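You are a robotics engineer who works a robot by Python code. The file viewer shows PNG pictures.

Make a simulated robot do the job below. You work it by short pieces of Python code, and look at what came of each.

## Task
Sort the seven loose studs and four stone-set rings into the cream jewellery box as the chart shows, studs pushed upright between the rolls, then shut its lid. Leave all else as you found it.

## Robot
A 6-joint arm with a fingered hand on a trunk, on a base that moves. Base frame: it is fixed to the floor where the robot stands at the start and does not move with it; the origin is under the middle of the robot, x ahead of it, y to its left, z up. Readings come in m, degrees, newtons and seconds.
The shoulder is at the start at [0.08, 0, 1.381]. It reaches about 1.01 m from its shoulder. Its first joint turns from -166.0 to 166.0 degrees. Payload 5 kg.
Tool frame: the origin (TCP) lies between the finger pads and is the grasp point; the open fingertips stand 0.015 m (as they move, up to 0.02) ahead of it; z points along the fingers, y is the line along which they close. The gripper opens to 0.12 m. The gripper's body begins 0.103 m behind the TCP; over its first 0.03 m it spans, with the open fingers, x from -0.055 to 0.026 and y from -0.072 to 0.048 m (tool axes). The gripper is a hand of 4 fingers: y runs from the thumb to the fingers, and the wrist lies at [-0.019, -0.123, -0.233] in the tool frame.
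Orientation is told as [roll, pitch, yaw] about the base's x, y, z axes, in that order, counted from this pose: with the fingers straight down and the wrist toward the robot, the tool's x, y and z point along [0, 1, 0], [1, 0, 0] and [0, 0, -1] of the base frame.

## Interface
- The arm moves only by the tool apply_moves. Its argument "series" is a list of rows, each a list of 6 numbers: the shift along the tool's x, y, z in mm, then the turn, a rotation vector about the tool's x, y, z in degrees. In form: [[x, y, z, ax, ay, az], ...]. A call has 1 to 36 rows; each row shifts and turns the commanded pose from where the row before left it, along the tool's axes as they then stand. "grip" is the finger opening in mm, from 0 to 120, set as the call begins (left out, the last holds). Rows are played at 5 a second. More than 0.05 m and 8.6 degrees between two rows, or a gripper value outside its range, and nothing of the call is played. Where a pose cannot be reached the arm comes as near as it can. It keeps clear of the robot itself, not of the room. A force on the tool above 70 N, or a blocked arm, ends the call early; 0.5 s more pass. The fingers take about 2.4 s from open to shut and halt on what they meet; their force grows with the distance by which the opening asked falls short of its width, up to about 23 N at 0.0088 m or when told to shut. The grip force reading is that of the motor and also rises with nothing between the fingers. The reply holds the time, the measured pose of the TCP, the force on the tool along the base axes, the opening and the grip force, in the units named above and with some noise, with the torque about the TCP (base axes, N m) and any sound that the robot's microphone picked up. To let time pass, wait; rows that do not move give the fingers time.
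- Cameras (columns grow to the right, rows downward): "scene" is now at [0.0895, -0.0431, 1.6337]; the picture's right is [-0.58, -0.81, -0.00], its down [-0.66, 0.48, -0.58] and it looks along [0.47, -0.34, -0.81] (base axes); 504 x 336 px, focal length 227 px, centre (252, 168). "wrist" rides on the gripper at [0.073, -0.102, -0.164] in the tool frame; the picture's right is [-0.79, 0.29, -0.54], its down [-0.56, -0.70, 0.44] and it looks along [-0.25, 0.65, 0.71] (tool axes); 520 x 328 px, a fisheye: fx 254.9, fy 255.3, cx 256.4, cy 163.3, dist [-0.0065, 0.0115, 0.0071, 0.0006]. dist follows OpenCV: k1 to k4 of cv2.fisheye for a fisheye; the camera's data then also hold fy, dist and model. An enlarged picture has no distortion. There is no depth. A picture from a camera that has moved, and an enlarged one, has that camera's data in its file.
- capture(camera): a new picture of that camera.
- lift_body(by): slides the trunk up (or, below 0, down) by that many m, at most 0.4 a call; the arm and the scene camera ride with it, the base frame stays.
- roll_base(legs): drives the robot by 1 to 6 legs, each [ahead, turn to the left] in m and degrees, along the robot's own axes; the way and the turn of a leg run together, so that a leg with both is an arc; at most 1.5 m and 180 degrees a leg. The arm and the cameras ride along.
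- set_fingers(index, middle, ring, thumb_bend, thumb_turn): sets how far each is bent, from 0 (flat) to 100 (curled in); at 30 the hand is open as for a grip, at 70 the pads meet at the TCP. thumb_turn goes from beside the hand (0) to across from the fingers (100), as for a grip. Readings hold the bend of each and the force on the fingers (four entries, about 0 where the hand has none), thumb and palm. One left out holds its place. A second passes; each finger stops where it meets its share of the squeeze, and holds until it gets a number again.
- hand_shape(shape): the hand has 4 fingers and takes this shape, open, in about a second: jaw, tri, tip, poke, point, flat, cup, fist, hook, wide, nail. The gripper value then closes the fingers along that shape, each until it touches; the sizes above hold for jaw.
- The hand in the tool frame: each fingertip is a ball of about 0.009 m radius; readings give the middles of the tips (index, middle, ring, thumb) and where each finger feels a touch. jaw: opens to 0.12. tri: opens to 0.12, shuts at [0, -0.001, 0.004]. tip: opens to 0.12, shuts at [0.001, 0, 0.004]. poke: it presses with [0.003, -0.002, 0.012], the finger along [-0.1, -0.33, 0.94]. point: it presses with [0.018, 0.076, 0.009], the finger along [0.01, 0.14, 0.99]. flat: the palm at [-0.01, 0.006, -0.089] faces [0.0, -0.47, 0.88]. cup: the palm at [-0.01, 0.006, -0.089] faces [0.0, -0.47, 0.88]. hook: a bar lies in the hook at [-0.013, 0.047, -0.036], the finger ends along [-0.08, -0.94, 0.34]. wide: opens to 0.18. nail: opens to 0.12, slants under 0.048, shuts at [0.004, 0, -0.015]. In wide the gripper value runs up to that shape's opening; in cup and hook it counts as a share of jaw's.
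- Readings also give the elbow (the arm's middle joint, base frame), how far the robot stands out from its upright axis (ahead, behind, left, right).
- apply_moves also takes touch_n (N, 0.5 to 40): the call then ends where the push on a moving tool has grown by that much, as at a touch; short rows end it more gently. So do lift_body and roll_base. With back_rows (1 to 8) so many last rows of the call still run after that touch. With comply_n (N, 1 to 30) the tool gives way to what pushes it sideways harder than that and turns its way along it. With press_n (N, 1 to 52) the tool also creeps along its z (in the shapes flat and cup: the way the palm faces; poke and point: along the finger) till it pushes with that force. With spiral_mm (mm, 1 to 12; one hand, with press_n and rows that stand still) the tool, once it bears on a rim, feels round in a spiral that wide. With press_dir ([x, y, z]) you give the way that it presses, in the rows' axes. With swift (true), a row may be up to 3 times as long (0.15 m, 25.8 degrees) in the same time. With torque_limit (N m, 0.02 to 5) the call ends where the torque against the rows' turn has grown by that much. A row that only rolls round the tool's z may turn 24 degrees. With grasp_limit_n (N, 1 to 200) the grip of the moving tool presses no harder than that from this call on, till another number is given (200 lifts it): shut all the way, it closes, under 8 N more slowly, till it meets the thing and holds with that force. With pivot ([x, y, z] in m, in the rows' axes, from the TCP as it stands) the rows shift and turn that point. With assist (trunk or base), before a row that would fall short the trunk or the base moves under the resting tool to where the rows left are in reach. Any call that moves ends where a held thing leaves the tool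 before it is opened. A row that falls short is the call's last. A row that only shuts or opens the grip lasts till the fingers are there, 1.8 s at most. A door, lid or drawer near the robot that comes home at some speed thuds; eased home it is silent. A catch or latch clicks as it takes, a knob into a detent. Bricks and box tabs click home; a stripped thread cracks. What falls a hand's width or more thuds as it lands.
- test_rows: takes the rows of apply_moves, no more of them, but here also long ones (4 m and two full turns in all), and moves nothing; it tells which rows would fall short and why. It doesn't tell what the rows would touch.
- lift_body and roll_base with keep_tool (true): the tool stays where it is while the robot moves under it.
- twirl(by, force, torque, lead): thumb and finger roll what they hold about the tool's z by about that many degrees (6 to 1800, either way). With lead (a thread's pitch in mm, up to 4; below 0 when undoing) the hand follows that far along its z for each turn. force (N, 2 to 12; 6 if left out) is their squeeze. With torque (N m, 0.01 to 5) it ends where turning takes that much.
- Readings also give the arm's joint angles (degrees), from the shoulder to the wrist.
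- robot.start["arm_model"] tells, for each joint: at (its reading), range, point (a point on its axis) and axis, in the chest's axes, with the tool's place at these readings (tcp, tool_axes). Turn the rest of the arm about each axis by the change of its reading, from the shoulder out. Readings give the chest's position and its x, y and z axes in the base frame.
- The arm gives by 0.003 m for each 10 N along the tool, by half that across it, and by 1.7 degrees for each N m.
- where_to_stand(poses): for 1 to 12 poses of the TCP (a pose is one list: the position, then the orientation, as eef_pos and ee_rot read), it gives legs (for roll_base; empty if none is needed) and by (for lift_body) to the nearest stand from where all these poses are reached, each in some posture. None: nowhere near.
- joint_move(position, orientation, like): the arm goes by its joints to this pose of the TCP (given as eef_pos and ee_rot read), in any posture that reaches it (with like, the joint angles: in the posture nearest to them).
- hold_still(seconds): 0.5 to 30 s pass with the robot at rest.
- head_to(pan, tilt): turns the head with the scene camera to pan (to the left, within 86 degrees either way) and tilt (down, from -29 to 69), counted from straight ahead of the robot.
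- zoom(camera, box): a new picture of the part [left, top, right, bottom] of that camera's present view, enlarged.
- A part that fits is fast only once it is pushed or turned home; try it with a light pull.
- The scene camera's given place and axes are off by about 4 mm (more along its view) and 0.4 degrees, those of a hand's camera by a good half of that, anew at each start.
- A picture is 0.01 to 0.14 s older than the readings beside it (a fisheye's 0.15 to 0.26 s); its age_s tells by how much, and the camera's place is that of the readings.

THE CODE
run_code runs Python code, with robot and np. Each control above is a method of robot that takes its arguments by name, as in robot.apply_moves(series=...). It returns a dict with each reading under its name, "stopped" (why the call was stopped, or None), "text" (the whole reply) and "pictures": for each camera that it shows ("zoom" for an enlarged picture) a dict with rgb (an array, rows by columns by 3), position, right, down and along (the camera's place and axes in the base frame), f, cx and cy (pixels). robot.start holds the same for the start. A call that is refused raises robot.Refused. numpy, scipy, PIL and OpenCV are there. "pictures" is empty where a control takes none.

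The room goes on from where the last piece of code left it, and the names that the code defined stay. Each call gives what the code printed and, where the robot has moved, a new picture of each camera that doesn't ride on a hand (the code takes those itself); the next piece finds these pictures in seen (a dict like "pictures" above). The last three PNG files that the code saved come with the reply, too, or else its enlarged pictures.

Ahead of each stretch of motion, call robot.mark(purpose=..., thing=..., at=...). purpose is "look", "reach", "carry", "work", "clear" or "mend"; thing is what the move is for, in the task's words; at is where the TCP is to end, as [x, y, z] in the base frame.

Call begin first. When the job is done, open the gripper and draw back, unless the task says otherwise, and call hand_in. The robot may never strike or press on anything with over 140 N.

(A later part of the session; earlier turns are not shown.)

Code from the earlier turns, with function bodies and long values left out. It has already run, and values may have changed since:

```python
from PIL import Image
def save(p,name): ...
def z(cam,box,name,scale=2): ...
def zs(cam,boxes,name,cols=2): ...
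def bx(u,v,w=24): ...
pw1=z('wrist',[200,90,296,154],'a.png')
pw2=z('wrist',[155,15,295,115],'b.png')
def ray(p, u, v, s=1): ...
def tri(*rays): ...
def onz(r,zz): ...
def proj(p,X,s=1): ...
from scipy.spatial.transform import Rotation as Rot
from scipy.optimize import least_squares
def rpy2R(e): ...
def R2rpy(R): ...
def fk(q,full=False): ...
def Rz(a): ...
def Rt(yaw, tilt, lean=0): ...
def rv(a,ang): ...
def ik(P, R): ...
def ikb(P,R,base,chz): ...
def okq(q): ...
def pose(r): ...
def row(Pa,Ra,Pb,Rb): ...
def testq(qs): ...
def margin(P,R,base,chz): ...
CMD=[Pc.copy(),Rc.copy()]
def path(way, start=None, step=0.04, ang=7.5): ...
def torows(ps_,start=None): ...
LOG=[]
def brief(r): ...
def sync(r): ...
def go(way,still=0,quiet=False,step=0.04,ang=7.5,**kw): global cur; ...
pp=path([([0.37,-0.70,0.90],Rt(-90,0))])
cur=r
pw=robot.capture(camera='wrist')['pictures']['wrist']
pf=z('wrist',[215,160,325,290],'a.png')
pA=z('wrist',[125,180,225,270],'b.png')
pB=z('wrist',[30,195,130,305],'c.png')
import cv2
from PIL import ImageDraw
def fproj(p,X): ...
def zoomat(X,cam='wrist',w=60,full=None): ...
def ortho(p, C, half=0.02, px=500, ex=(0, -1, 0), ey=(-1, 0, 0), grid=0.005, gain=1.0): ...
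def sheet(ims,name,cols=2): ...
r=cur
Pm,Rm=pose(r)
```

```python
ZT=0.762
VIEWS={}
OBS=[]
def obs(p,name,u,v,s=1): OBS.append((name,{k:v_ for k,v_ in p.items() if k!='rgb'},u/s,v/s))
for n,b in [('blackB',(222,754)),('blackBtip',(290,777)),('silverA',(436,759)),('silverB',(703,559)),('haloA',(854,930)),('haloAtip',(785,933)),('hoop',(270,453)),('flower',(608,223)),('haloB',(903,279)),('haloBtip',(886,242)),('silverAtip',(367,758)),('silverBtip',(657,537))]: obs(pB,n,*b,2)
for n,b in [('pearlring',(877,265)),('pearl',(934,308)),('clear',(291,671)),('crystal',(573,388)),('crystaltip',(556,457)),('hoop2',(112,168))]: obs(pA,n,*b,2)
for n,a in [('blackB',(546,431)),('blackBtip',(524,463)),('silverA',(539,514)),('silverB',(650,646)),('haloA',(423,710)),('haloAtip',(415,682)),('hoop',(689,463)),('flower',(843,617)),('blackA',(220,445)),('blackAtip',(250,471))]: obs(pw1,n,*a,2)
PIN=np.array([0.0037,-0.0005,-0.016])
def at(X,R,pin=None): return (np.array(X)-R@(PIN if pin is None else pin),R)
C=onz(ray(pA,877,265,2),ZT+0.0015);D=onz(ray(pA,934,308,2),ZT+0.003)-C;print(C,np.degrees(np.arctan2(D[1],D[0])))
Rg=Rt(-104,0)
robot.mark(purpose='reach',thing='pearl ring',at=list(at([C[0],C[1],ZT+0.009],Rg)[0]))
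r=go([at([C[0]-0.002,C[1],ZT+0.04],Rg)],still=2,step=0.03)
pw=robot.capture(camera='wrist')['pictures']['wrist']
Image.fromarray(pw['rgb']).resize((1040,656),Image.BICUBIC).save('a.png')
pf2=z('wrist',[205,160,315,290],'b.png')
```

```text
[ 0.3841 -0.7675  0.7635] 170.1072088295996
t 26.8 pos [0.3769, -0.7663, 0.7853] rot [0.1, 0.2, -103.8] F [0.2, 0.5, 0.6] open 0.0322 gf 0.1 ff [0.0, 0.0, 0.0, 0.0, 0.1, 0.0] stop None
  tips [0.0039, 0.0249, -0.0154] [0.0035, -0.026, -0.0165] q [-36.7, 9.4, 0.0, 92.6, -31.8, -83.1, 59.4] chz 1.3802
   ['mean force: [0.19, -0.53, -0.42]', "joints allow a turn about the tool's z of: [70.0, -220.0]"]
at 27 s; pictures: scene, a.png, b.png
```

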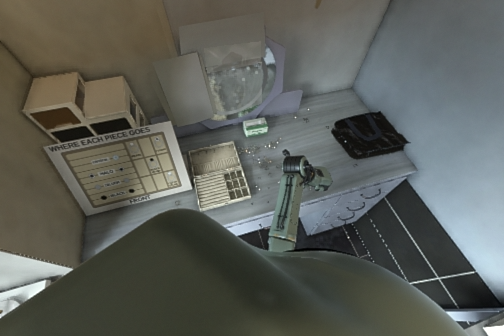

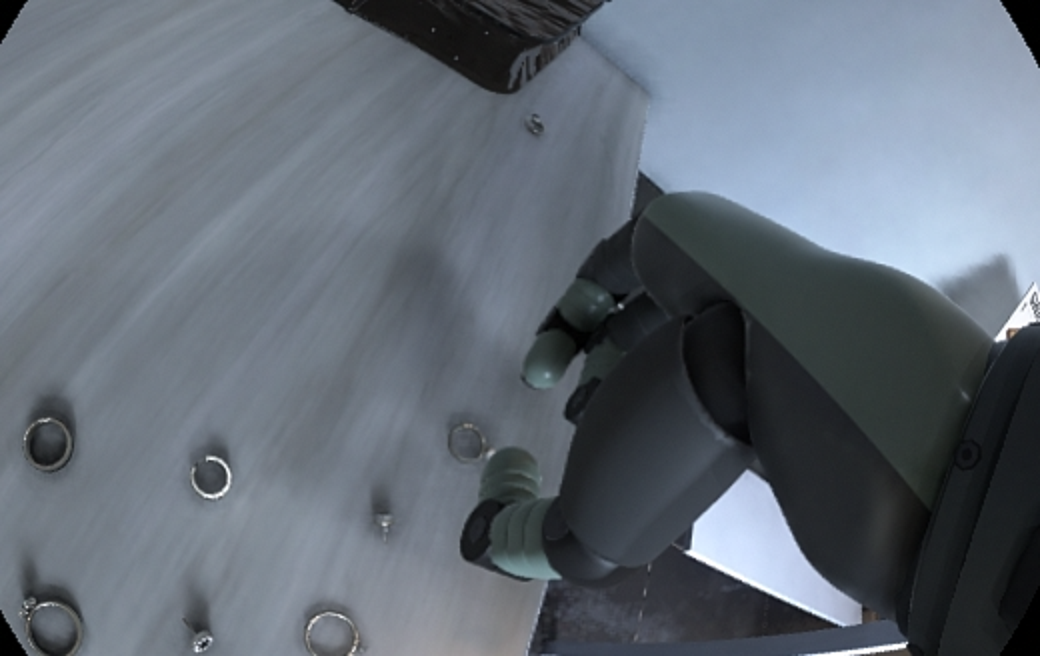

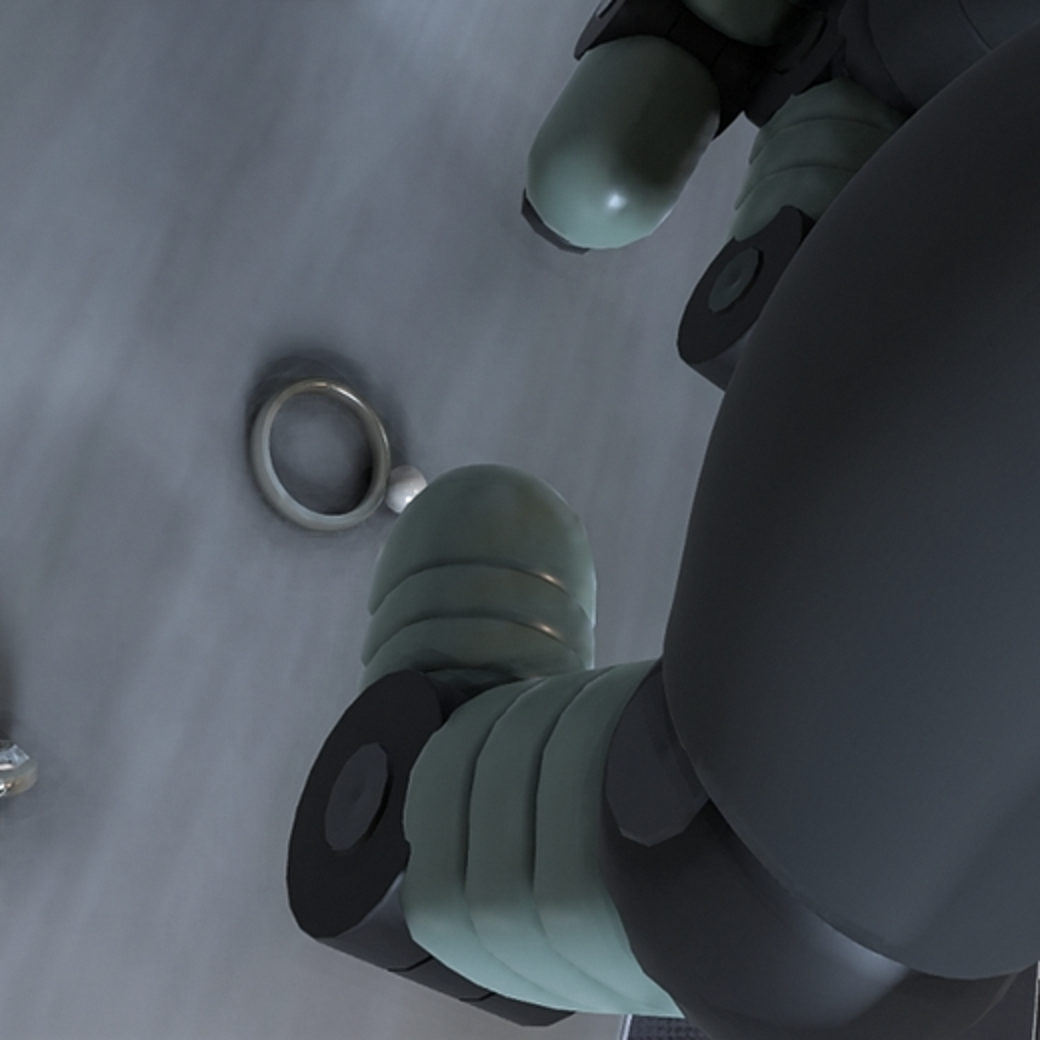

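```python
Z2={}
for n,X in [('crystal',[0.415,-0.724,0.765]),('haloB',[0.468,-0.665,0.765]),('hoop2',onz(ray(pA,112,168,2),0.765)),('blackring',[0.366,-1.018,0.764])]:
    Z2[n]=zoomat(X,w=50,full=pw)
sheet(list(Z2.values()),'a.png')
```

```text
at 27 s; pictures: a.png
```

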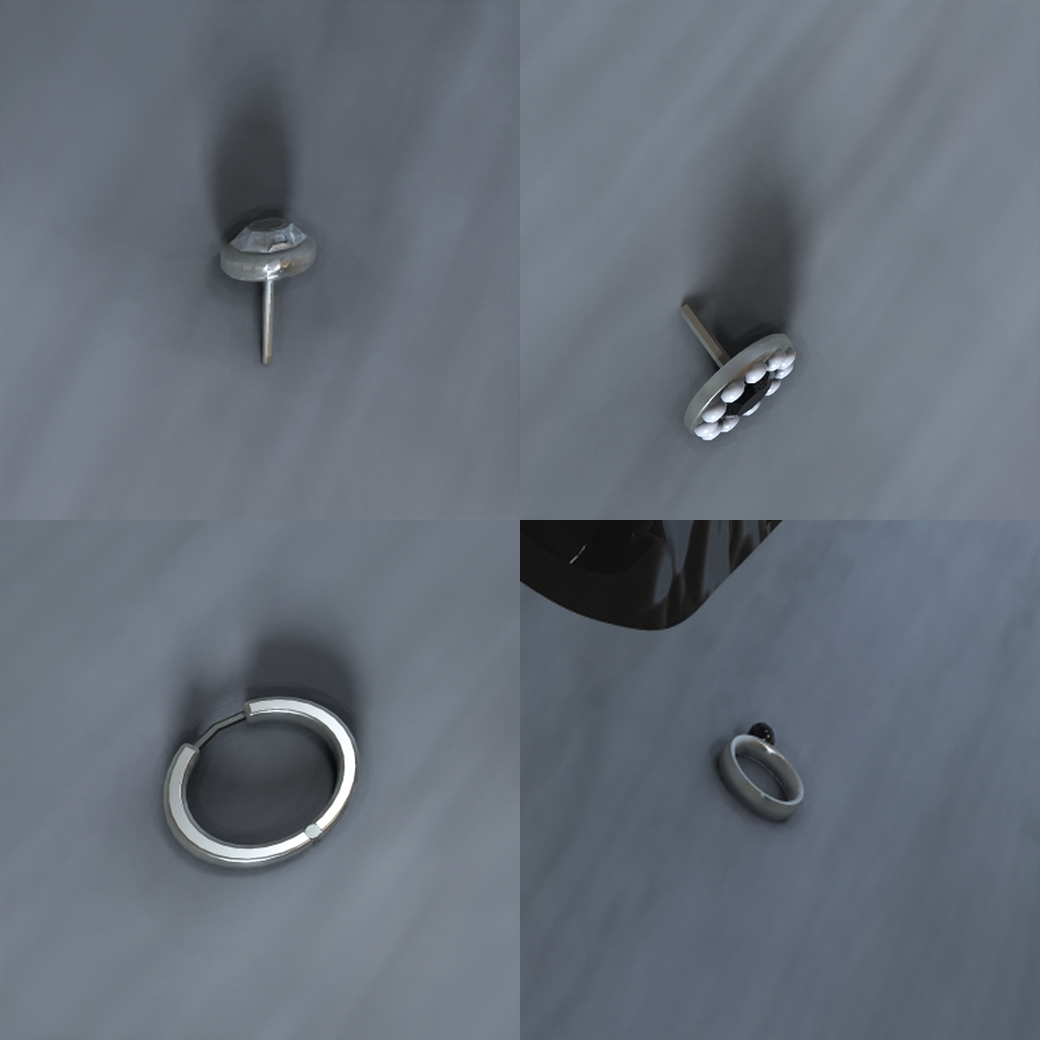

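```python
obs(Z2['crystal'],'crystal',268,259);obs(Z2['crystal'],'crystaltip',266,363)
obs(Z2['haloB'],'haloB',741-520,385);obs(Z2['haloB'],'haloBtip',685-520,305)
obs(Z2['hoop2'],'hoop2',260,782-520)
obs(pf2,'pearlring',320,454,2);obs(pf2,'pearl',408,489,2)
TIPOBS=[]
Pm,Rm=pose(cur)
def meta(p): return {k:v_ for k,v_ in p.items() if k!='rgb'}
TIPOBS.append((Pm+Rm@np.array(cur['fingertips'][0]),meta(pf2),606/2,170/2))
TIPOBS.append((Pm+Rm@np.array(cur['fingertips'][3]),meta(pf2),485/2,568/2))
CAL=np.zeros(6)
def fix(p,cal=None):
    cal=CAL if cal is None else cal
    q=dict(p);A=np.array([p['right'],p['down'],p['along']]).T
    U,_,Vt=np.linalg.svd(A);A=U@Vt
    q['position']=p['position']+A@cal[:3];B=A@Rot.from_rotvec(cal[3:6]).as_matrix()
    q['right'],q['down'],q['along']=B.T
    return q
def bundle(show=True,zpri={}):
    global CAL,PTS
    names=[n for n in dict.fromkeys(o[0] for o in OBS) if sum(o[0]==n for o in OBS)>1]
    X0=[tri(*[ray(o[1],o[2],o[3]) for o in OBS if o[0]==n])[0] for n in names]
    def res(x,det=False):
        cal=x[:6];bo=x[6:9];Xs=x[9:].reshape(-1,3);out=list(cal[:3]/0.002)+list(cal[3:]/np.radians(0.25))+list(bo/[0.001,0.001,0.0003]);D=[]
        for n,p,u,v in OBS:
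            if n not in names: continue
            q=fix(p,cal);o,d=ray(q,u,v)
            if np.allclose(p['position'],pw1['position']): o=o+bo
            w=Xs[names.index(n)]-o;e=np.cross(d,w);out+=list(e/(0.0002+0.0006*np.linalg.norm(w)));D.append((n,round(np.linalg.norm(e)*1000,2)))
        for X,p,u,v in TIPOBS:
            o,d=ray(fix(p,cal),u,v);e=np.cross(d,X-o);out+=list(e/0.0008);D.append(('tip',round(np.linalg.norm(e)*1000,2)))
        for n,zz in zpri.items(): out.append((Xs[names.index(n)][2]-zz)/0.0004)
        return D if det else np.array(out)
    s=least_squares(res,np.r_[CAL,np.zeros(3),np.ravel(X0)],x_scale=0.001,loss='soft_l1')
    CAL=s.x[:6];PTS=dict(zip(names,s.x[9:].reshape(-1,3)))
    if show:
        print('cal mm',CAL[:3]*1000,'deg',np.degrees(CAL[3:]),'bo',s.x[6:9]*1000,'sd',np.sqrt(np.diag(np.linalg.inv(s.jac.T@s.jac)))[:6]*1000)
        print([(a,float(b)) for a,b in res(s.x,True)])
        for n in names: print(n,PTS[n])
bundle()
```

```text
cal mm [ 0.7288 -0.5085 -0.5513] deg [-0.026  -0.7928 -0.0496] bo [ 0.0614 -0.1413  0.0459] sd [0.7074 0.7987 1.8279 2.46   1.9745 4.1416]
[('blackB', 0.16), ('blackBtip', 0.19), ('silverA', 0.12), ('silverB', 0.16), ('haloA', 0.21), ('haloAtip', 0.1), ('hoop', 0.18), ('flower', 0.21), ('haloB', 0.04), ('haloBtip', 0.1), ('pearlring', 0.31), ('pearl', 0.0), ('crystal', 0.27), ('crystaltip', 0.2), ('hoop2', 0.11), ('blackB', 0.34), ('blackBtip', 0.39), ('silverA', 0.25), ('silverB', 0.33), ('haloA', 0.37), ('haloAtip', 0.18), ('hoop', 0.4), ('flower', 0.46), ('crystal', 0.17), ('crystaltip', 0.13), ('haloB', 0.02), ('haloBtip', 0.06), ('hoop2', 0.07), ('pearlring', 0.19), ('pearl', 0.0), ('tip', 0.49), ('tip', 0.38)]
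blackB [ 0.5069 -0.5668  0.7573]
blackBtip [ 0.498  -0.5665  0.7537]
silverA [ 0.4827 -0.5743  0.7577]
silverB [ 0.4697 -0.6099  0.7578]
haloA [ 0.4117 -0.5724  0.7604]
haloAtip [ 0.421  -0.5688  0.756 ]
hoop [ 0.535  -0.6006  0.7523]
flower [ 0.5235 -0.651   0.753 ]
haloB [ 0.4722 -0.6627  0.7698]
haloBtip [ 0.4796 -0.668   0.7666]
pearlring [ 0.3884 -0.7638  0.7652]
pearl [ 0.3776 -0.762   0.7672]
crystal [ 0.4188 -0.721   0.7707]
crystaltip [ 0.4153 -0.7136  0.766 ]
hoop2 [ 0.483  -0.7165  0.7684]
at 27 s; pictures: none, as the robot has not moved
```

```python
for zz in (0.759,0.7635,0.768): print(onz(ray(fix(pf2),320,454,2),zz),onz(ray(fix(pA),877,265,2),zz))
C=onz(ray(fix(pf2),320,454,2),0.7635)
err=pose(cur)[0]-CMD[0]; print(err)
tgt=np.array([C[0]-0.001-err[0],C[1]-err[1],0])
r=go([at(tgt+[0,0,ZT+0.02],Rg),at(tgt+[0,0,ZT+0.002],Rg)+(0.003,)],touch_n=2)
pf3=z('wrist',[215,160,315,270],'b.png')
```

```text
[ 0.3857 -0.7663  0.759 ] [ 0.387  -0.7675  0.759 ]
[ 0.3877 -0.7643  0.7635] [ 0.3879 -0.7651  0.7635]
[ 0.3898 -0.7624  0.768 ] [ 0.3888 -0.7627  0.768 ]
[-0.0015  0.0007 -0.0007]
t 29.4 pos [0.3834, -0.764, 0.7547] rot [0.1, 0.1, -103.8] F [0.3, 0.1, 0.3] open 0.032 gf 0.2 ff [0.7, 0.0, 0.0, 0.1, 0.0, 0.0] stop stopped in row 7: the force on the tool changed by as much as was asked; the commanded pose now lies on the row's line, as far along as the tool got
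  tips [0.0039, 0.0249, -0.0154] [0.0035, -0.026, -0.0165] q [-37.6, 9.5, 0.0, 87.3, -32.6, -79.1, 62.9] chz 1.3802
   ['touch: [[0.007, 0.02, -0.0053], -, -, -]', "joints allow a turn about the tool's z of: [100.0, -190.0]", "stopped in row 7: the force on the tool changed by as much as was asked; the commanded pose now lies on the row's line, as far along as the tool got"]
at 29 s; pictures: scene, b.png
```

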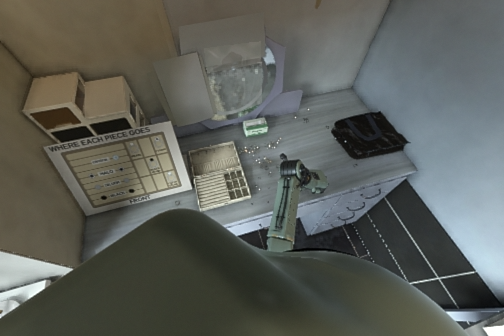

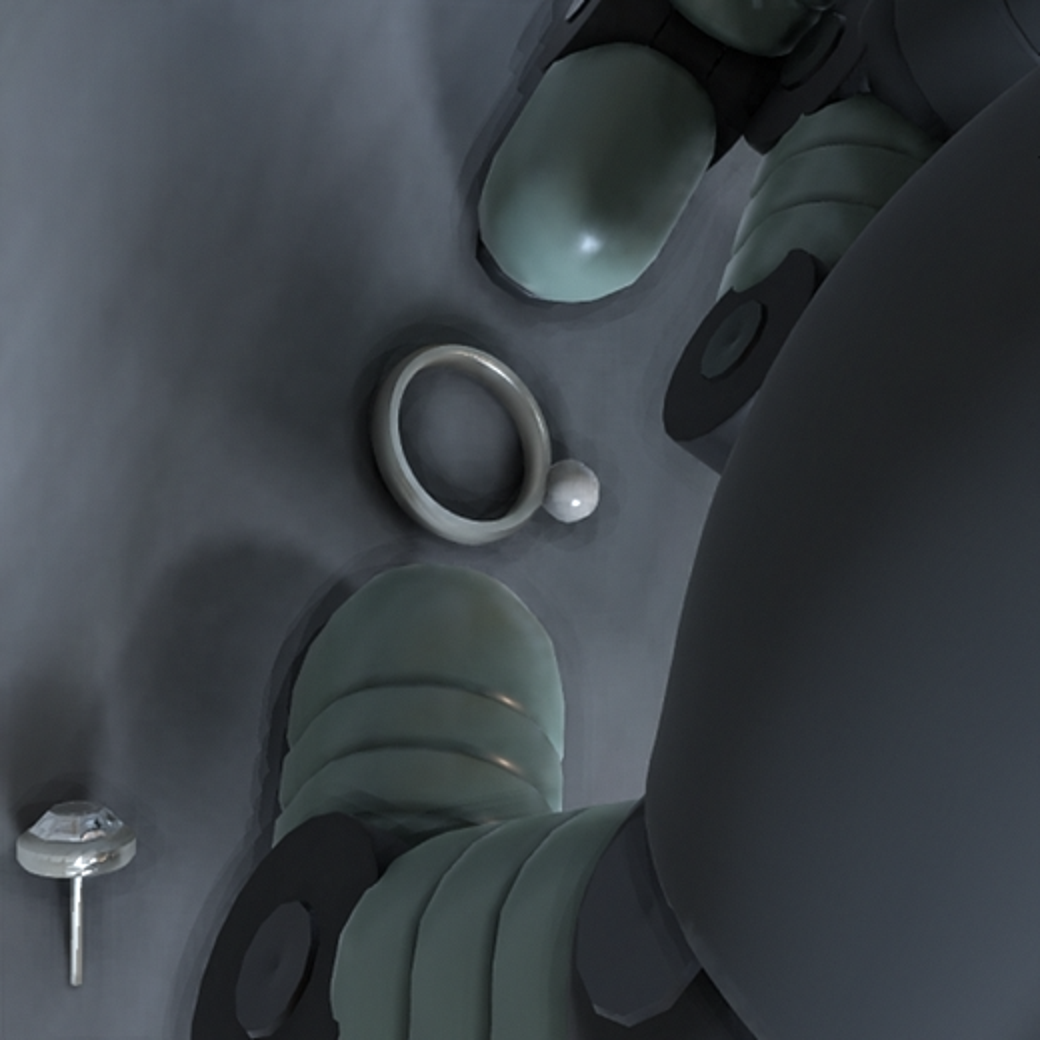

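```python
ZT=0.760
obs(pf3,'pearlring',461,444,2);obs(pf3,'pearl',572,491,2);obs(pf3,'crystal',76,848,2);obs(pf3,'crystaltip',76,984,2)
ZP={n+'tip':ZT+0.0005 for n in ('blackB','haloA','haloB','crystal')}
ZP.update({'pearl':ZT+0.003,'hoop':ZT+0.0012})
bundle(zpri=ZP)
Pm,Rm=pose(cur)
print('ring in tool',Rm.T@(onz(ray(fix(pf3),461,444,2),ZT+0.002)-Pm),Rm.T@(onz(ray(pf3,461,444,2),ZT+0.002)-Pm))
for v,n in ((pB,'B'),(pw1,'1')):
    print(n,[onz(ray(v,*[o[2:] for o in OBS if o[0]==k and np.allclose(o[1]['position'],v['position'])][0]),ZT+0.0005) for k in ('blackBtip','haloAtip')])
print([ onz(ray(o[1],o[2],o[3]),ZT+0.0005) for o in OBS if o[0]=='crystaltip'])
print([ onz(ray(o[1],o[2],o[3]),ZT+0.0005) for o in OBS if o[0]=='haloBtip'])
print([ onz(ray(o[1],o[2],o[3]),ZT+0.003) for o in OBS if o[0]=='pearl'])
```

```text
cal mm [-0.1319 -0.0841  0.0455] deg [ 0.08   -0.4565  0.1318] bo [ 2.525  -1.1807  0.16  ] sd [0.6472 0.8006 1.4568 2.478  2.0488 4.4293]
[('blackB', 0.05), ('blackBtip', 0.12), ('silverA', 0.07), ('silverB', 0.07), ('haloA', 0.18), ('haloAtip', 0.12), ('hoop', 0.19), ('flower', 0.02), ('haloB', 0.25), ('haloBtip', 1.8), ('pearlring', 0.3), ('pearl', 0.13), ('crystal', 0.29), ('crystaltip', 0.39), ('hoop2', 0.42), ('blackB', 0.1), ('blackBtip', 0.42), ('silverA', 0.14), ('silverB', 0.14), ('haloA', 0.32), ('haloAtip', 0.27), ('hoop', 1.11), ('flower', 0.05), ('crystal', 1.87), ('crystaltip', 1.75), ('haloB', 0.15), ('haloBtip', 0.43), ('hoop2', 0.25), ('pearlring', 1.5), ('pearl', 1.39), ('pearlring', 0.51), ('pearl', 0.63), ('crystal', 0.65), ('crystaltip', 0.38), ('tip', 0.21), ('tip', 0.48)]
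blackB [ 0.5054 -0.5694  0.7635]
blackBtip [ 0.4966 -0.5691  0.7604]
silverA [ 0.4819 -0.5765  0.7635]
silverB [ 0.469  -0.6114  0.7636]
haloA [ 0.4124 -0.5744  0.7651]
haloAtip [ 0.4216 -0.571   0.7606]
hoop [ 0.5319 -0.6025  0.761 ]
flower [ 0.5213 -0.6519  0.7598]
haloB [ 0.4719 -0.6639  0.7708]
haloBtip [ 0.4796 -0.6689  0.7606]
pearlring [ 0.3867 -0.7672  0.7613]
pearl [ 0.3758 -0.7653  0.763 ]
crystal [ 0.4175 -0.7243  0.7654]
crystaltip [ 0.414  -0.7166  0.7605]
hoop2 [ 0.4823 -0.7167  0.7714]
ring in tool [ 0.0048  0.0019 -0.0073] [ 0.0028  0.0027 -0.0073]
B [array([ 0.4943, -0.5701,  0.7605]), array([ 0.4191, -0.5718,  0.7605])]
1 [array([ 0.4961, -0.5723,  0.7605]), array([ 0.4217, -0.5739,  0.7605])]
[array([ 0.4112, -0.718 ,  0.7605]), array([ 0.4117, -0.7149,  0.7605]), array([ 0.4126, -0.7168,  0.7605])]
[array([ 0.4772, -0.6716,  0.7605]), array([ 0.478 , -0.6685,  0.7605])]
[array([ 0.3727, -0.7666,  0.763 ]), array([ 0.3728, -0.7643,  0.763 ]), array([ 0.3739, -0.7661,  0.763 ])]
at 29 s; pictures: none, as the robot has not moved
```

```python
def camtool(p,r):
    Pm,Rm=pose(r);A=np.array([p['right'],p['down'],p['along']]).T
    return Rm.T@(p['position']-Pm),Rot.from_matrix(Rm.T@A).as_rotvec(degrees=True)
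print(camtool(pw1,robot.start));print(camtool(pf2,LOG[1]));print(camtool(pf3,LOG[2]))
for i in range(3):
    r=robot.capture(camera='wrist');p=r['pictures']['wrist'];print(r.keys() if i==0 else '',p['position'],p['along'],p['age_s'])
print(pf3['position'],pf3['along'])
def fkb(r):
    P,R=fk(r['joint angles']);A=np.array(r['chest axes']).T
    return np.array(r['chest position'])+A@P,R2rpy(A@R)
for r in LOG: print(fkb(r),r['eef_pos'],r['ee_rot'])
pf3b=z('wrist',[215,160,315,270],'b.png')
print(cv2.phaseCorrelate(pf3['rgb'][150:300,150:320,1].astype('f4'),pf3b['rgb'][150:300,150:320,1].astype('f4')))
import os; os.remove('b.png')
```

```text
(array([ 0.0734, -0.0993, -0.1643]), array([-34.7675,  47.8506, 140.7673]))
(array([ 0.0745, -0.1027, -0.1639]), array([-34.9876,  48.2109, 140.5284]))
(array([ 0.0754, -0.1021, -0.1643]), array([-34.8471,  48.2115, 140.5288]))
dict_keys(['stopped', 'text', 'taken', 'pictures']) [ 0.4806 -0.683   0.9193] [-0.3989 -0.5745 -0.7147] 0.18
 [ 0.4806 -0.683   0.9193] [-0.3989 -0.5745 -0.7147] 0.18
 [ 0.4806 -0.683   0.9193] [-0.3989 -0.5745 -0.7147] 0.18
[ 0.4806 -0.683   0.9193] [-0.3989 -0.5745 -0.7147]
(array([ 0.3711, -0.7024,  0.8996]), array([ -0.0055,  -0.0339, -90.1115])) [0.3719, -0.7016, 0.8986] [0.0, -0.1, -90.1]
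(array([ 0.377 , -0.767 ,  0.7846]), array([   0.0691,    0.1445, -103.8693])) [0.3769, -0.7663, 0.7853] [0.1, 0.2, -103.8]
(array([ 0.3833, -0.7641,  0.7539]), array([   0.0262,    0.0326, -103.7967])) [0.3834, -0.764, 0.7547] [0.1, 0.1, -103.8]
((-0.017004663617100846, -0.0028450027717923376), 0.9718668409983318)
at 29 s; pictures: 093_zoom.png
```

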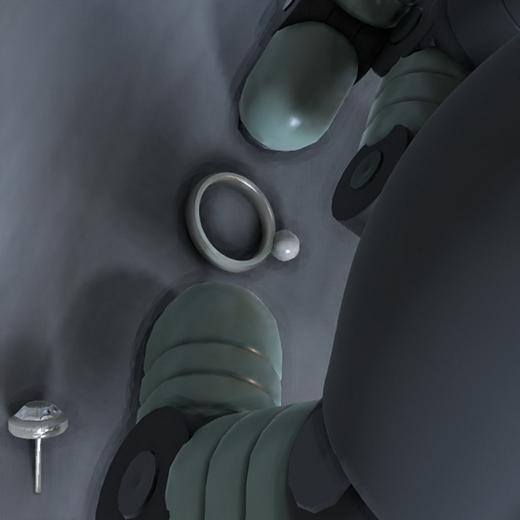

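```python
CT=np.array([0.0735,-0.102,-0.164]);CR=Rot.from_rotvec([-34.87,48.2,140.55],degrees=True).as_matrix()
def viaread(p,PR):
    Pm,Rm=PR;q=dict(p);q['position']=Pm+Rm@CT;q['right'],q['down'],q['along']=(Rm@CR).T;return q
r2={'eef_pos':[0.3738,-0.7062,0.8981],'ee_rot':[-0.4,-0.1,-89.9]}
print(camtool(pA,r2))
reads=[(pA,r2),(pf2,LOG[1]),(pf3,LOG[2]),(pw1,robot.start)]
def rd(p):
    for a,r in reads:
        if np.allclose(a['position'],p['position']): return r
for n,zz in (('crystaltip',0.0005),('haloBtip',0.0005),('pearl',0.003),('haloAtip',0.0005),('blackBtip',0.0005),('hoop2',0.003)):
    print(n,[onz(ray(o[1],o[2],o[3]),ZT+zz)[:2] for o in OBS if o[0]==n])
    print('   rd',[onz(ray(viaread(o[1],pose(rd(o[1]))),o[2],o[3]),ZT+zz)[:2] for o in OBS if o[0]==n])
```

```text
(array([ 0.0739, -0.1012, -0.1657]), array([-35.0089,  48.032 , 140.5858]))
crystaltip [array([ 0.4112, -0.718 ]), array([ 0.4117, -0.7149]), array([ 0.4126, -0.7168])]
   rd [array([ 0.4117, -0.7171]), array([ 0.4109, -0.7153]), array([ 0.4108, -0.7164])]
haloBtip [array([ 0.4772, -0.6716]), array([ 0.478 , -0.6685])]
   rd [array([ 0.4773, -0.6709]), array([ 0.4771, -0.6689])]
pearl [array([ 0.3727, -0.7666]), array([ 0.3728, -0.7643]), array([ 0.3739, -0.7661])]
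   rd [array([ 0.3735, -0.7655]), array([ 0.372 , -0.7648]), array([ 0.3722, -0.7656])]
haloAtip [array([ 0.4191, -0.5718]), array([ 0.4217, -0.5739])]
   rd [array([ 0.4194, -0.5716]), array([ 0.4226, -0.5737])]
blackBtip [array([ 0.4943, -0.5701]), array([ 0.4961, -0.5723])]
   rd [array([ 0.4942, -0.5698]), array([ 0.4978, -0.572 ])]
hoop2 [array([ 0.4802, -0.721 ]), array([ 0.4813, -0.7183])]
   rd [array([ 0.4804, -0.7201]), array([ 0.4805, -0.7187])]
at 29 s; pictures: none, as the robot has not moved
```

```python
def still(n,quiet=False,**kw):
    global cur
    r=robot.apply_moves(series=[[0]*6]*n,**kw);cur=r;LOG.append(r)
    if r['stopped'] or 'press_n' in kw: sync(r)
    if not quiet: brief(r)
    return r
r=still(3,grip=0,grasp_limit_n=5,press_n=3)
pg=z('wrist',[215,160,315,270],'a.png')
```

```text
t 31.8 pos [0.3834, -0.7645, 0.7544] rot [0.2, 0.1, -103.8] F [-0.8, 0.1, 2.7] open 0.0092 gf 5.1 ff [6.1, 0.0, 0.1, 0.1, 4.8, 0.1] stop None
  tips [0.0047, 0.0125, -0.0151] [0.0033, -0.0187, -0.0166] q [-37.5, 9.6, 0.0, 87.2, -32.5, -79.0, 62.9] chz 1.3802
   ['mean force: [-0.55, -0.21, 3.02]', 'touch: [[0.0034, 0.0061, -0.0068], -, -, [0.0006, -0.0132, -0.0073]]', "joints allow a turn about the tool's z of: [100.0, -180.0]"]
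at 32 s; pictures: scene, a.png
```

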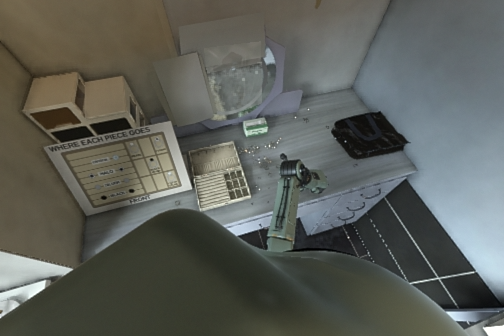

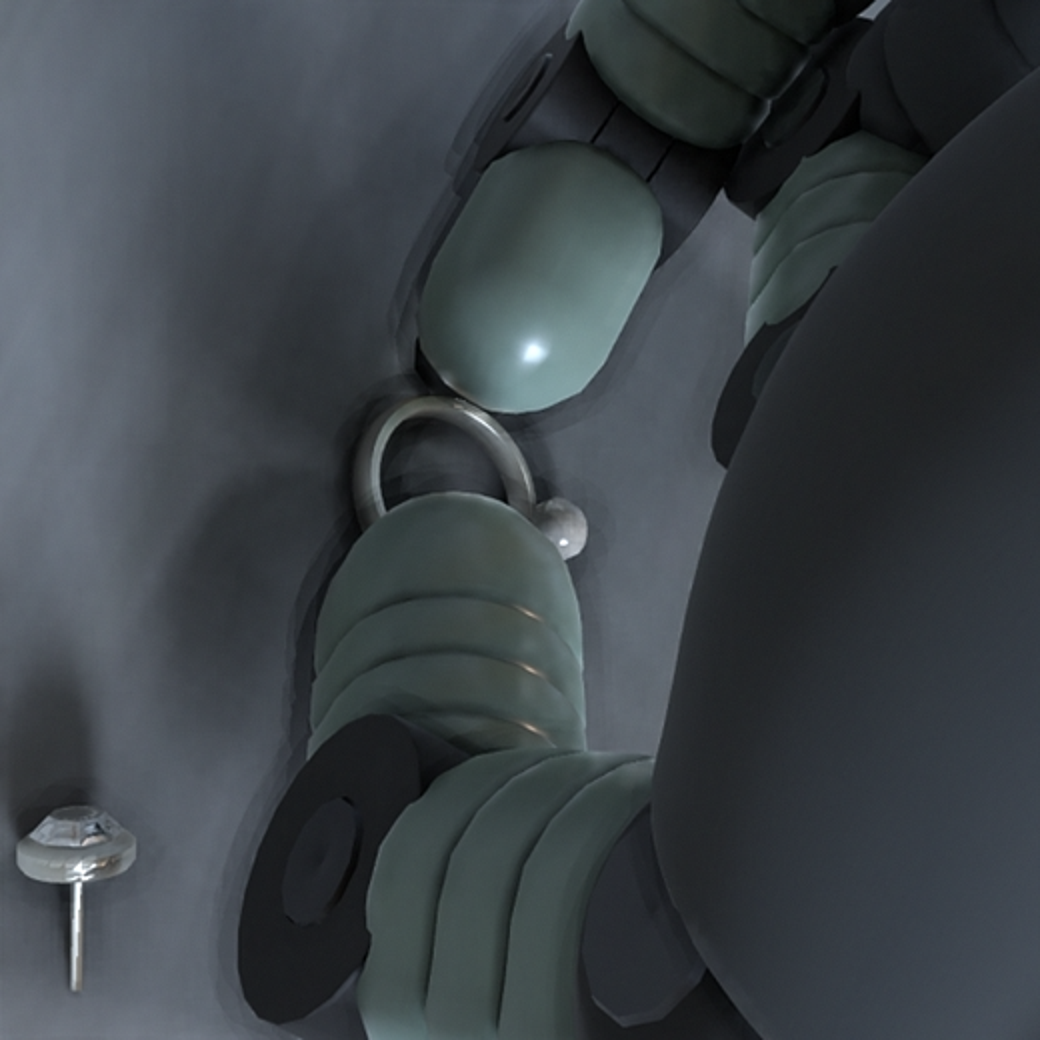

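```python
xs=[onz(ray(pw2,*a,2),0.783) for a in [(677,694),(627,640),(558,680),(615,737)]];print(np.array(xs))
mid=np.mean(xs,0);eu=np.array([np.cos(np.radians(-13)),np.sin(np.radians(-13)),0]);ev=np.array([-eu[1],eu[0],0]);ez=np.array([0,0,1.])
print(mid,(xs[0]-xs[3])@eu,(xs[1]-xs[0])@ev)
cell=mid+0.046*eu+0.0275*ev
HOLD=np.array([0.003,-0.0035,-0.007])
Rp=Rt(-103,0)
robot.mark(purpose='carry',thing='pearl ring',at=list(at(cell,Rp,HOLD)[0]))
P0=CMD[0].copy()
r=go([(P0+[0,0,0.016],Rg,0.008),(P0+[0.01,0.015,0.05],Rg),at(cell+[-0.02,-0.04,0.04],Rp,HOLD),at(cell+[0,0,0.025],Rp,HOLD)+(0.025,)],still=2)
pw=robot.capture(camera='wrist')['pictures']['wrist']
Image.fromarray(pw['rgb']).resize((1040,656),Image.BICUBIC).save('a.png')
pg=z('wrist',[175,150,325,300],'b.png')
sc=zoomat(mid+0.04*ev,'scene',70);sheet([sc],'c.png')
```

```text
[[ 0.5648 -0.5153  0.783 ]
 [ 0.5717 -0.4894  0.783 ]
 [ 0.5263 -0.4789  0.783 ]
 [ 0.5207 -0.5059  0.783 ]]
[ 0.5459 -0.4974  0.783 ] 0.04506205441213084 0.02679265626540156
t 35.0 pos [0.5951, -0.4841, 0.8011] rot [-0.4, -0.3, -103.6] F [0.0, 0.2, 1.1] open 0.0086 gf 4.9 ff [4.3, 0.0, 0.0, 0.0, 4.3, 0.1] stop None
  tips [0.0056, 0.0115, -0.0147] [0.0033, -0.0187, -0.0166] q [-77.6, 24.5, 0.0, 73.1, -37.5, -103.3, 94.2] chz 1.3802
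   ['mean force: [0.04, -0.02, -0.54]', 'touch: [[0.0024, 0.0051, -0.0071], -, -, [0.0015, -0.012, -0.0065]]', "joints allow a turn about the tool's z of: [70.0, -230.0]"]
at 35 s; pictures: scene, a.png, b.png, c.png
```

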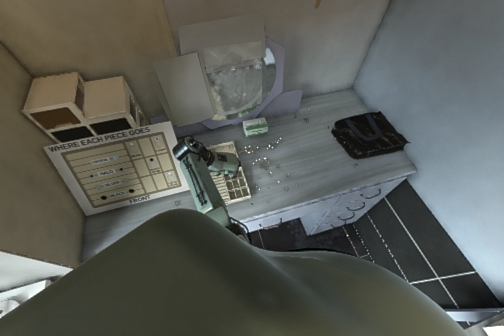

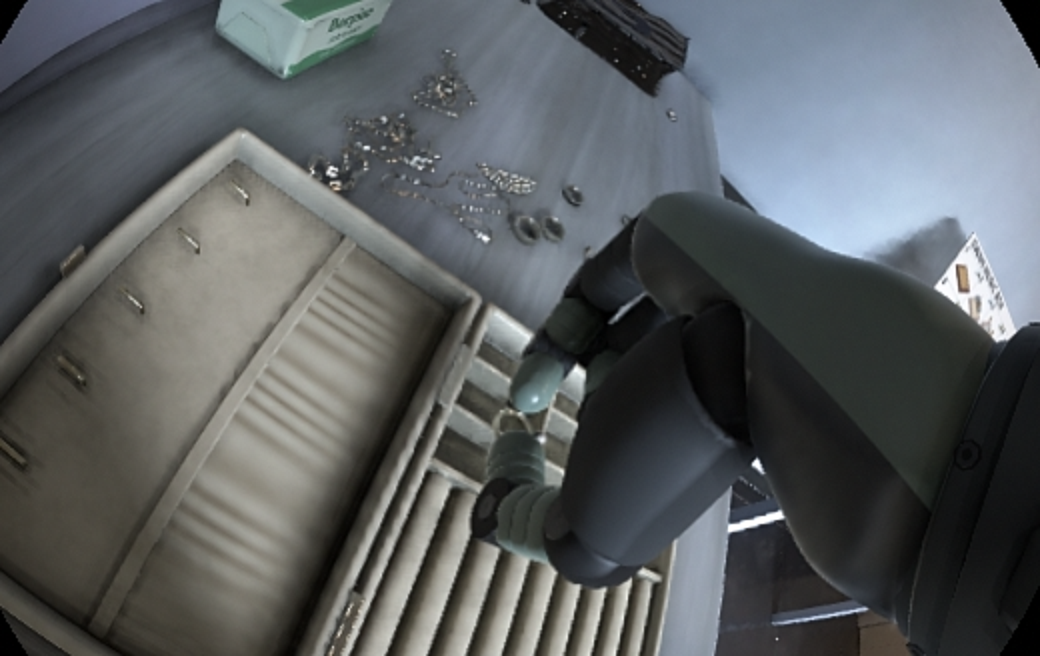

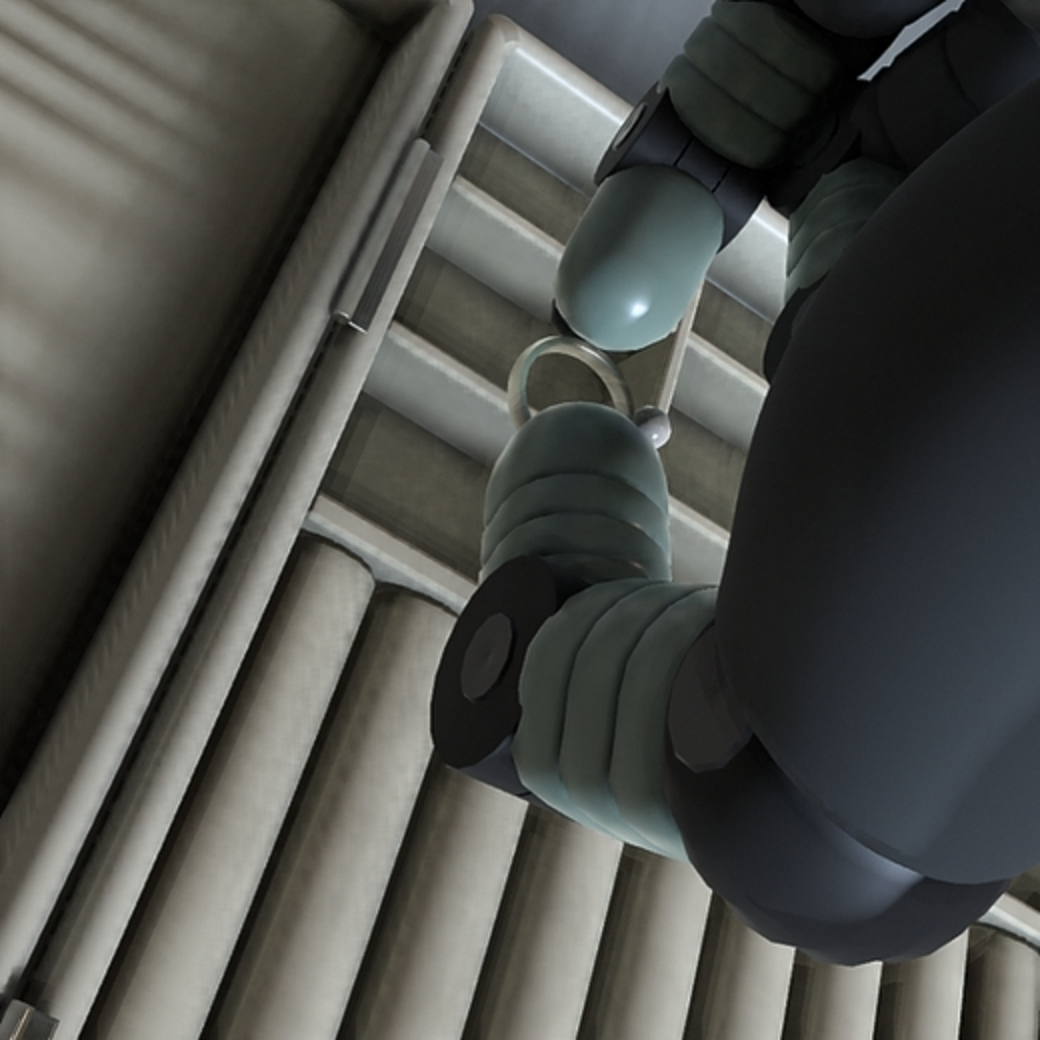

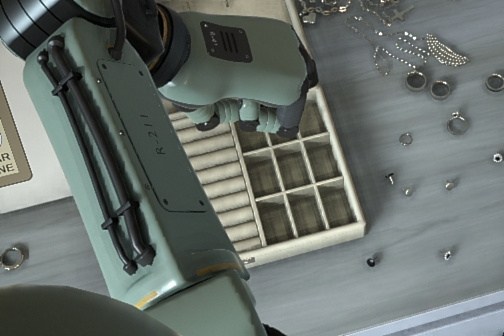

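```python
def incam(p,cal=None):
    # picture with its camera in the TOOL frame
    q=dict(p);q['position']=CT.copy();q['right'],q['down'],q['along']=CR.T
    return fix(q,TC if cal is None else cal)
def inbase(p,r=None):
    Pm,Rm=pose(r or cur);q=incam(p)
    q['position']=Pm+Rm@q['position']
    for k in('right','down','along'): q[k]=Rm@q[k]
    return q
TC=np.r_[0.0008,0,0,0,np.radians(-0.5),0]
def circ(d,q,X,rad,s,col):
    v=np.array(X)-q['position'];L=np.linalg.norm(v);v/=L;a=np.cross(v,[1,0,0]);a/=np.linalg.norm(a);b=np.cross(v,a)
    for t in np.linspace(0,2*np.pi,48,endpoint=False):
        u=proj(q,np.array(X)+rad*(a*np.cos(t)+b*np.sin(t)),s);d.ellipse([u[0]-1,u[1]-1,u[0]+1,u[1]+1],fill=col)
def overlay(p,r,s=2,extra=[]):
    im=Image.fromarray(p['rgb']).resize((p['rgb'].shape[1]*s,p['rgb'].shape[0]*s),Image.BICUBIC);d=ImageDraw.Draw(im);q=incam(p)
    circ(d,q,r['fingertips'][0],0.009,s,(255,0,0));circ(d,q,r['fingertips'][3],0.0097,s,(255,0,0))
    for X in extra:
        u=proj(q,X,s);d.ellipse([u[0]-3,u[1]-3,u[0]+3,u[1]+3],fill=(255,255,0))
    return im
overlay(pf3,LOG[2],extra=[[0.007,0.02,-0.0053]]).save('a.png')
print(cur.keys())
pbig=robot.zoom(camera='wrist',box=[140,110,350,325])['pictures']['zoom']
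ortho(inbase(pg),cell,0.05,1000,ex=-ev,ey=-eu,grid=0.005).save('b.png')
Pm,Rm=pose(cur);H=Pm+Rm@np.array([0.002,-0.0035,-0.007]);print((H-cell)@eu,(H-cell)@ev,H)
print(camtool(pg,cur))
```

```text
dict_keys(['stopped', 'text', 'clock', 'eef_pos', 'ee_rot', 'ft_force', 'mean force', 'wrist_torque', 'opening', 'finger_force', 'shape', 'bend', 'finger forces', 'fingertips', 'touch', 'joint angles', 'elbow', "joints allow a turn about the tool's z of", 'trunk travel left (down, up)', 'robot x, y, heading', 'stands out', 'chest position', 'chest axes', 'head pan, tilt', 'pictures'])
0.0010669199169211791 5.1902491316615266e-05 [ 0.5979 -0.4811  0.8081]
(array([ 0.0751, -0.1011, -0.1644]), array([-34.8284,  47.9375, 140.4262]))
at 35 s; pictures: a.png, b.png
```

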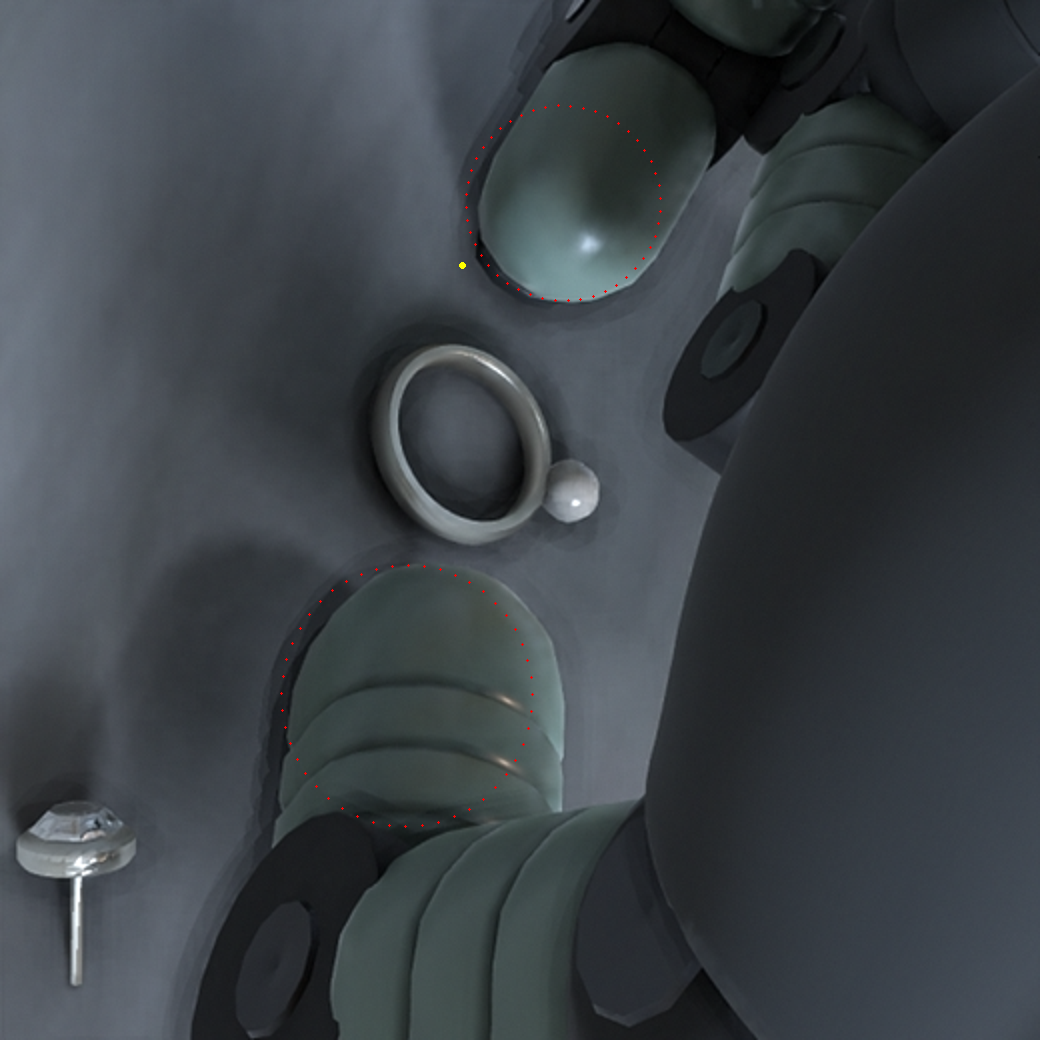

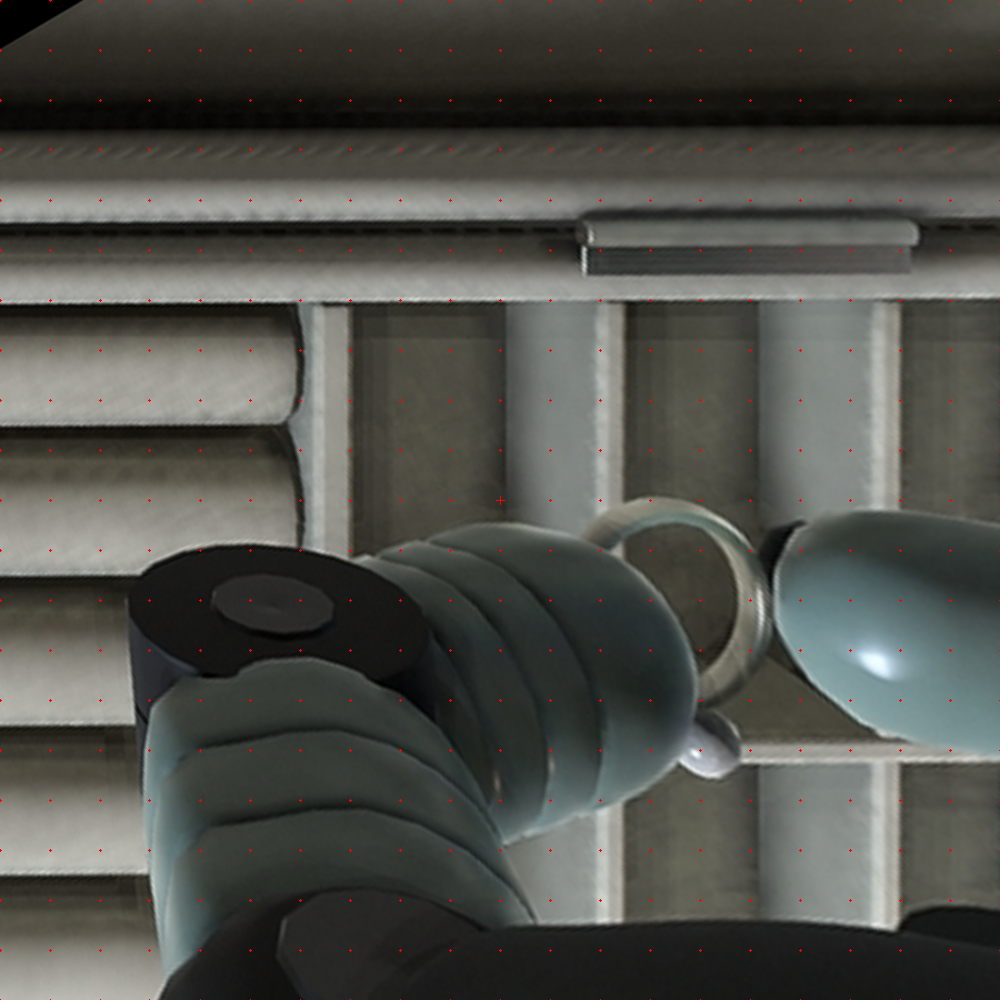

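```python
qo=inbase(pg)
def opt(C,half,px,ex,ey,u,v): return np.array(C)+np.array(ex)*(u/px*2-1)*half+np.array(ey)*(v/px*2-1)*half
def reray(p,qold,X,r=None):
    u=proj(qold,X);return ray(inbase(p,r),*u)
X1=opt(cell,0.05,1000,-ev,-eu,885,752);Cc=opt(cell,0.05,1000,-ev,-eu,475,522)
TC=np.r_[-0.0003,0,0,0,np.radians(-0.5),0]
print(tri(reray(pg,qo,X1),ray(inbase(pw2,robot.start),677,694,2)))
print(tri(ray(inbase(pw1,robot.start),415,682,2),ray(inbase(pB,r2),785,933,2)))
CELL=onz(reray(pg,qo,Cc),0.783);print(CELL,(CELL-cell)@eu,(CELL-cell)@ev)
print('ring in tool',onz(ray(incam(pg),568,395,2),-0.007))
```

```text
(array([ 0.5642, -0.5114,  0.7818]), [0.0014562000096959083, 0.0014562000096959933])
(array([ 0.4211, -0.5698,  0.7579]), [9.735350726321329e-05, 9.735350726338157e-05])
[ 0.5965 -0.4777  0.783 ] -0.0010785845733567551 0.0031230794412567685
ring in tool [ 0.0041 -0.0027 -0.007 ]
at 35 s; pictures: none, as the robot has not moved
```

```python
HOLD=np.array([0.0035,-0.003,-0.007])
err=pose(cur)[0]-CMD[0];print(err)
T=CELL+0.002*eu;T[2]=0.787
robot.mark(purpose='carry',thing='pearl ring',at=list(at(T,Rp,HOLD)[0]))
r=go([at(T-err,Rp,HOLD)],step=0.008,touch_n=2,still=1)
pg=z('wrist',[175,150,325,300],'a.png')
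robot.mark(purpose='clear',thing='pearl ring',at=list(CMD[0]))
r=still(3,grip=22)
pg=z('wrist',[175,150,325,300],'b.png')
```

```text
[ 0.0019 -0.0004  0.0001]
t 36.3 pos [0.5935, -0.4802, 0.7788] rot [-0.4, -0.3, -103.6] F [-0.6, 0.8, 0.2] open 0.0086 gf 5.1 ff [4.4, 0.0, 0.2, 0.0, 4.4, 0.0] stop None
  tips [0.0056, 0.0115, -0.0147] [0.0033, -0.0187, -0.0166] q [-77.9, 24.2, 0.0, 69.9, -36.9, -100.7, 96.6] chz 1.3802
   ['touch: [[0.0029, 0.0057, -0.0069], -, -, [0.0008, -0.0119, -0.0069]]', "joints allow a turn about the tool's z of: [60.0, -220.0]"]
t 37.9 pos [0.5933, -0.4804, 0.779] rot [-0.4, -0.3, -103.6] F [1.0, -0.1, 0.2] open 0.0222 gf 0.0 ff [0.0, 0.0, 0.1, 0.0, 0.1, 0.1] stop None
  tips [0.0039, 0.0197, -0.0144] [0.0022, -0.021, -0.0169] q [-77.9, 24.2, 0.0, 69.9, -36.9, -100.7, 96.6] chz 1.3802
   ['mean force: [-0.1, -0.05, -0.11]', "joints allow a turn about the tool's z of: [60.0, -220.0]"]
at 38 s; pictures: scene, a.png, b.png
```

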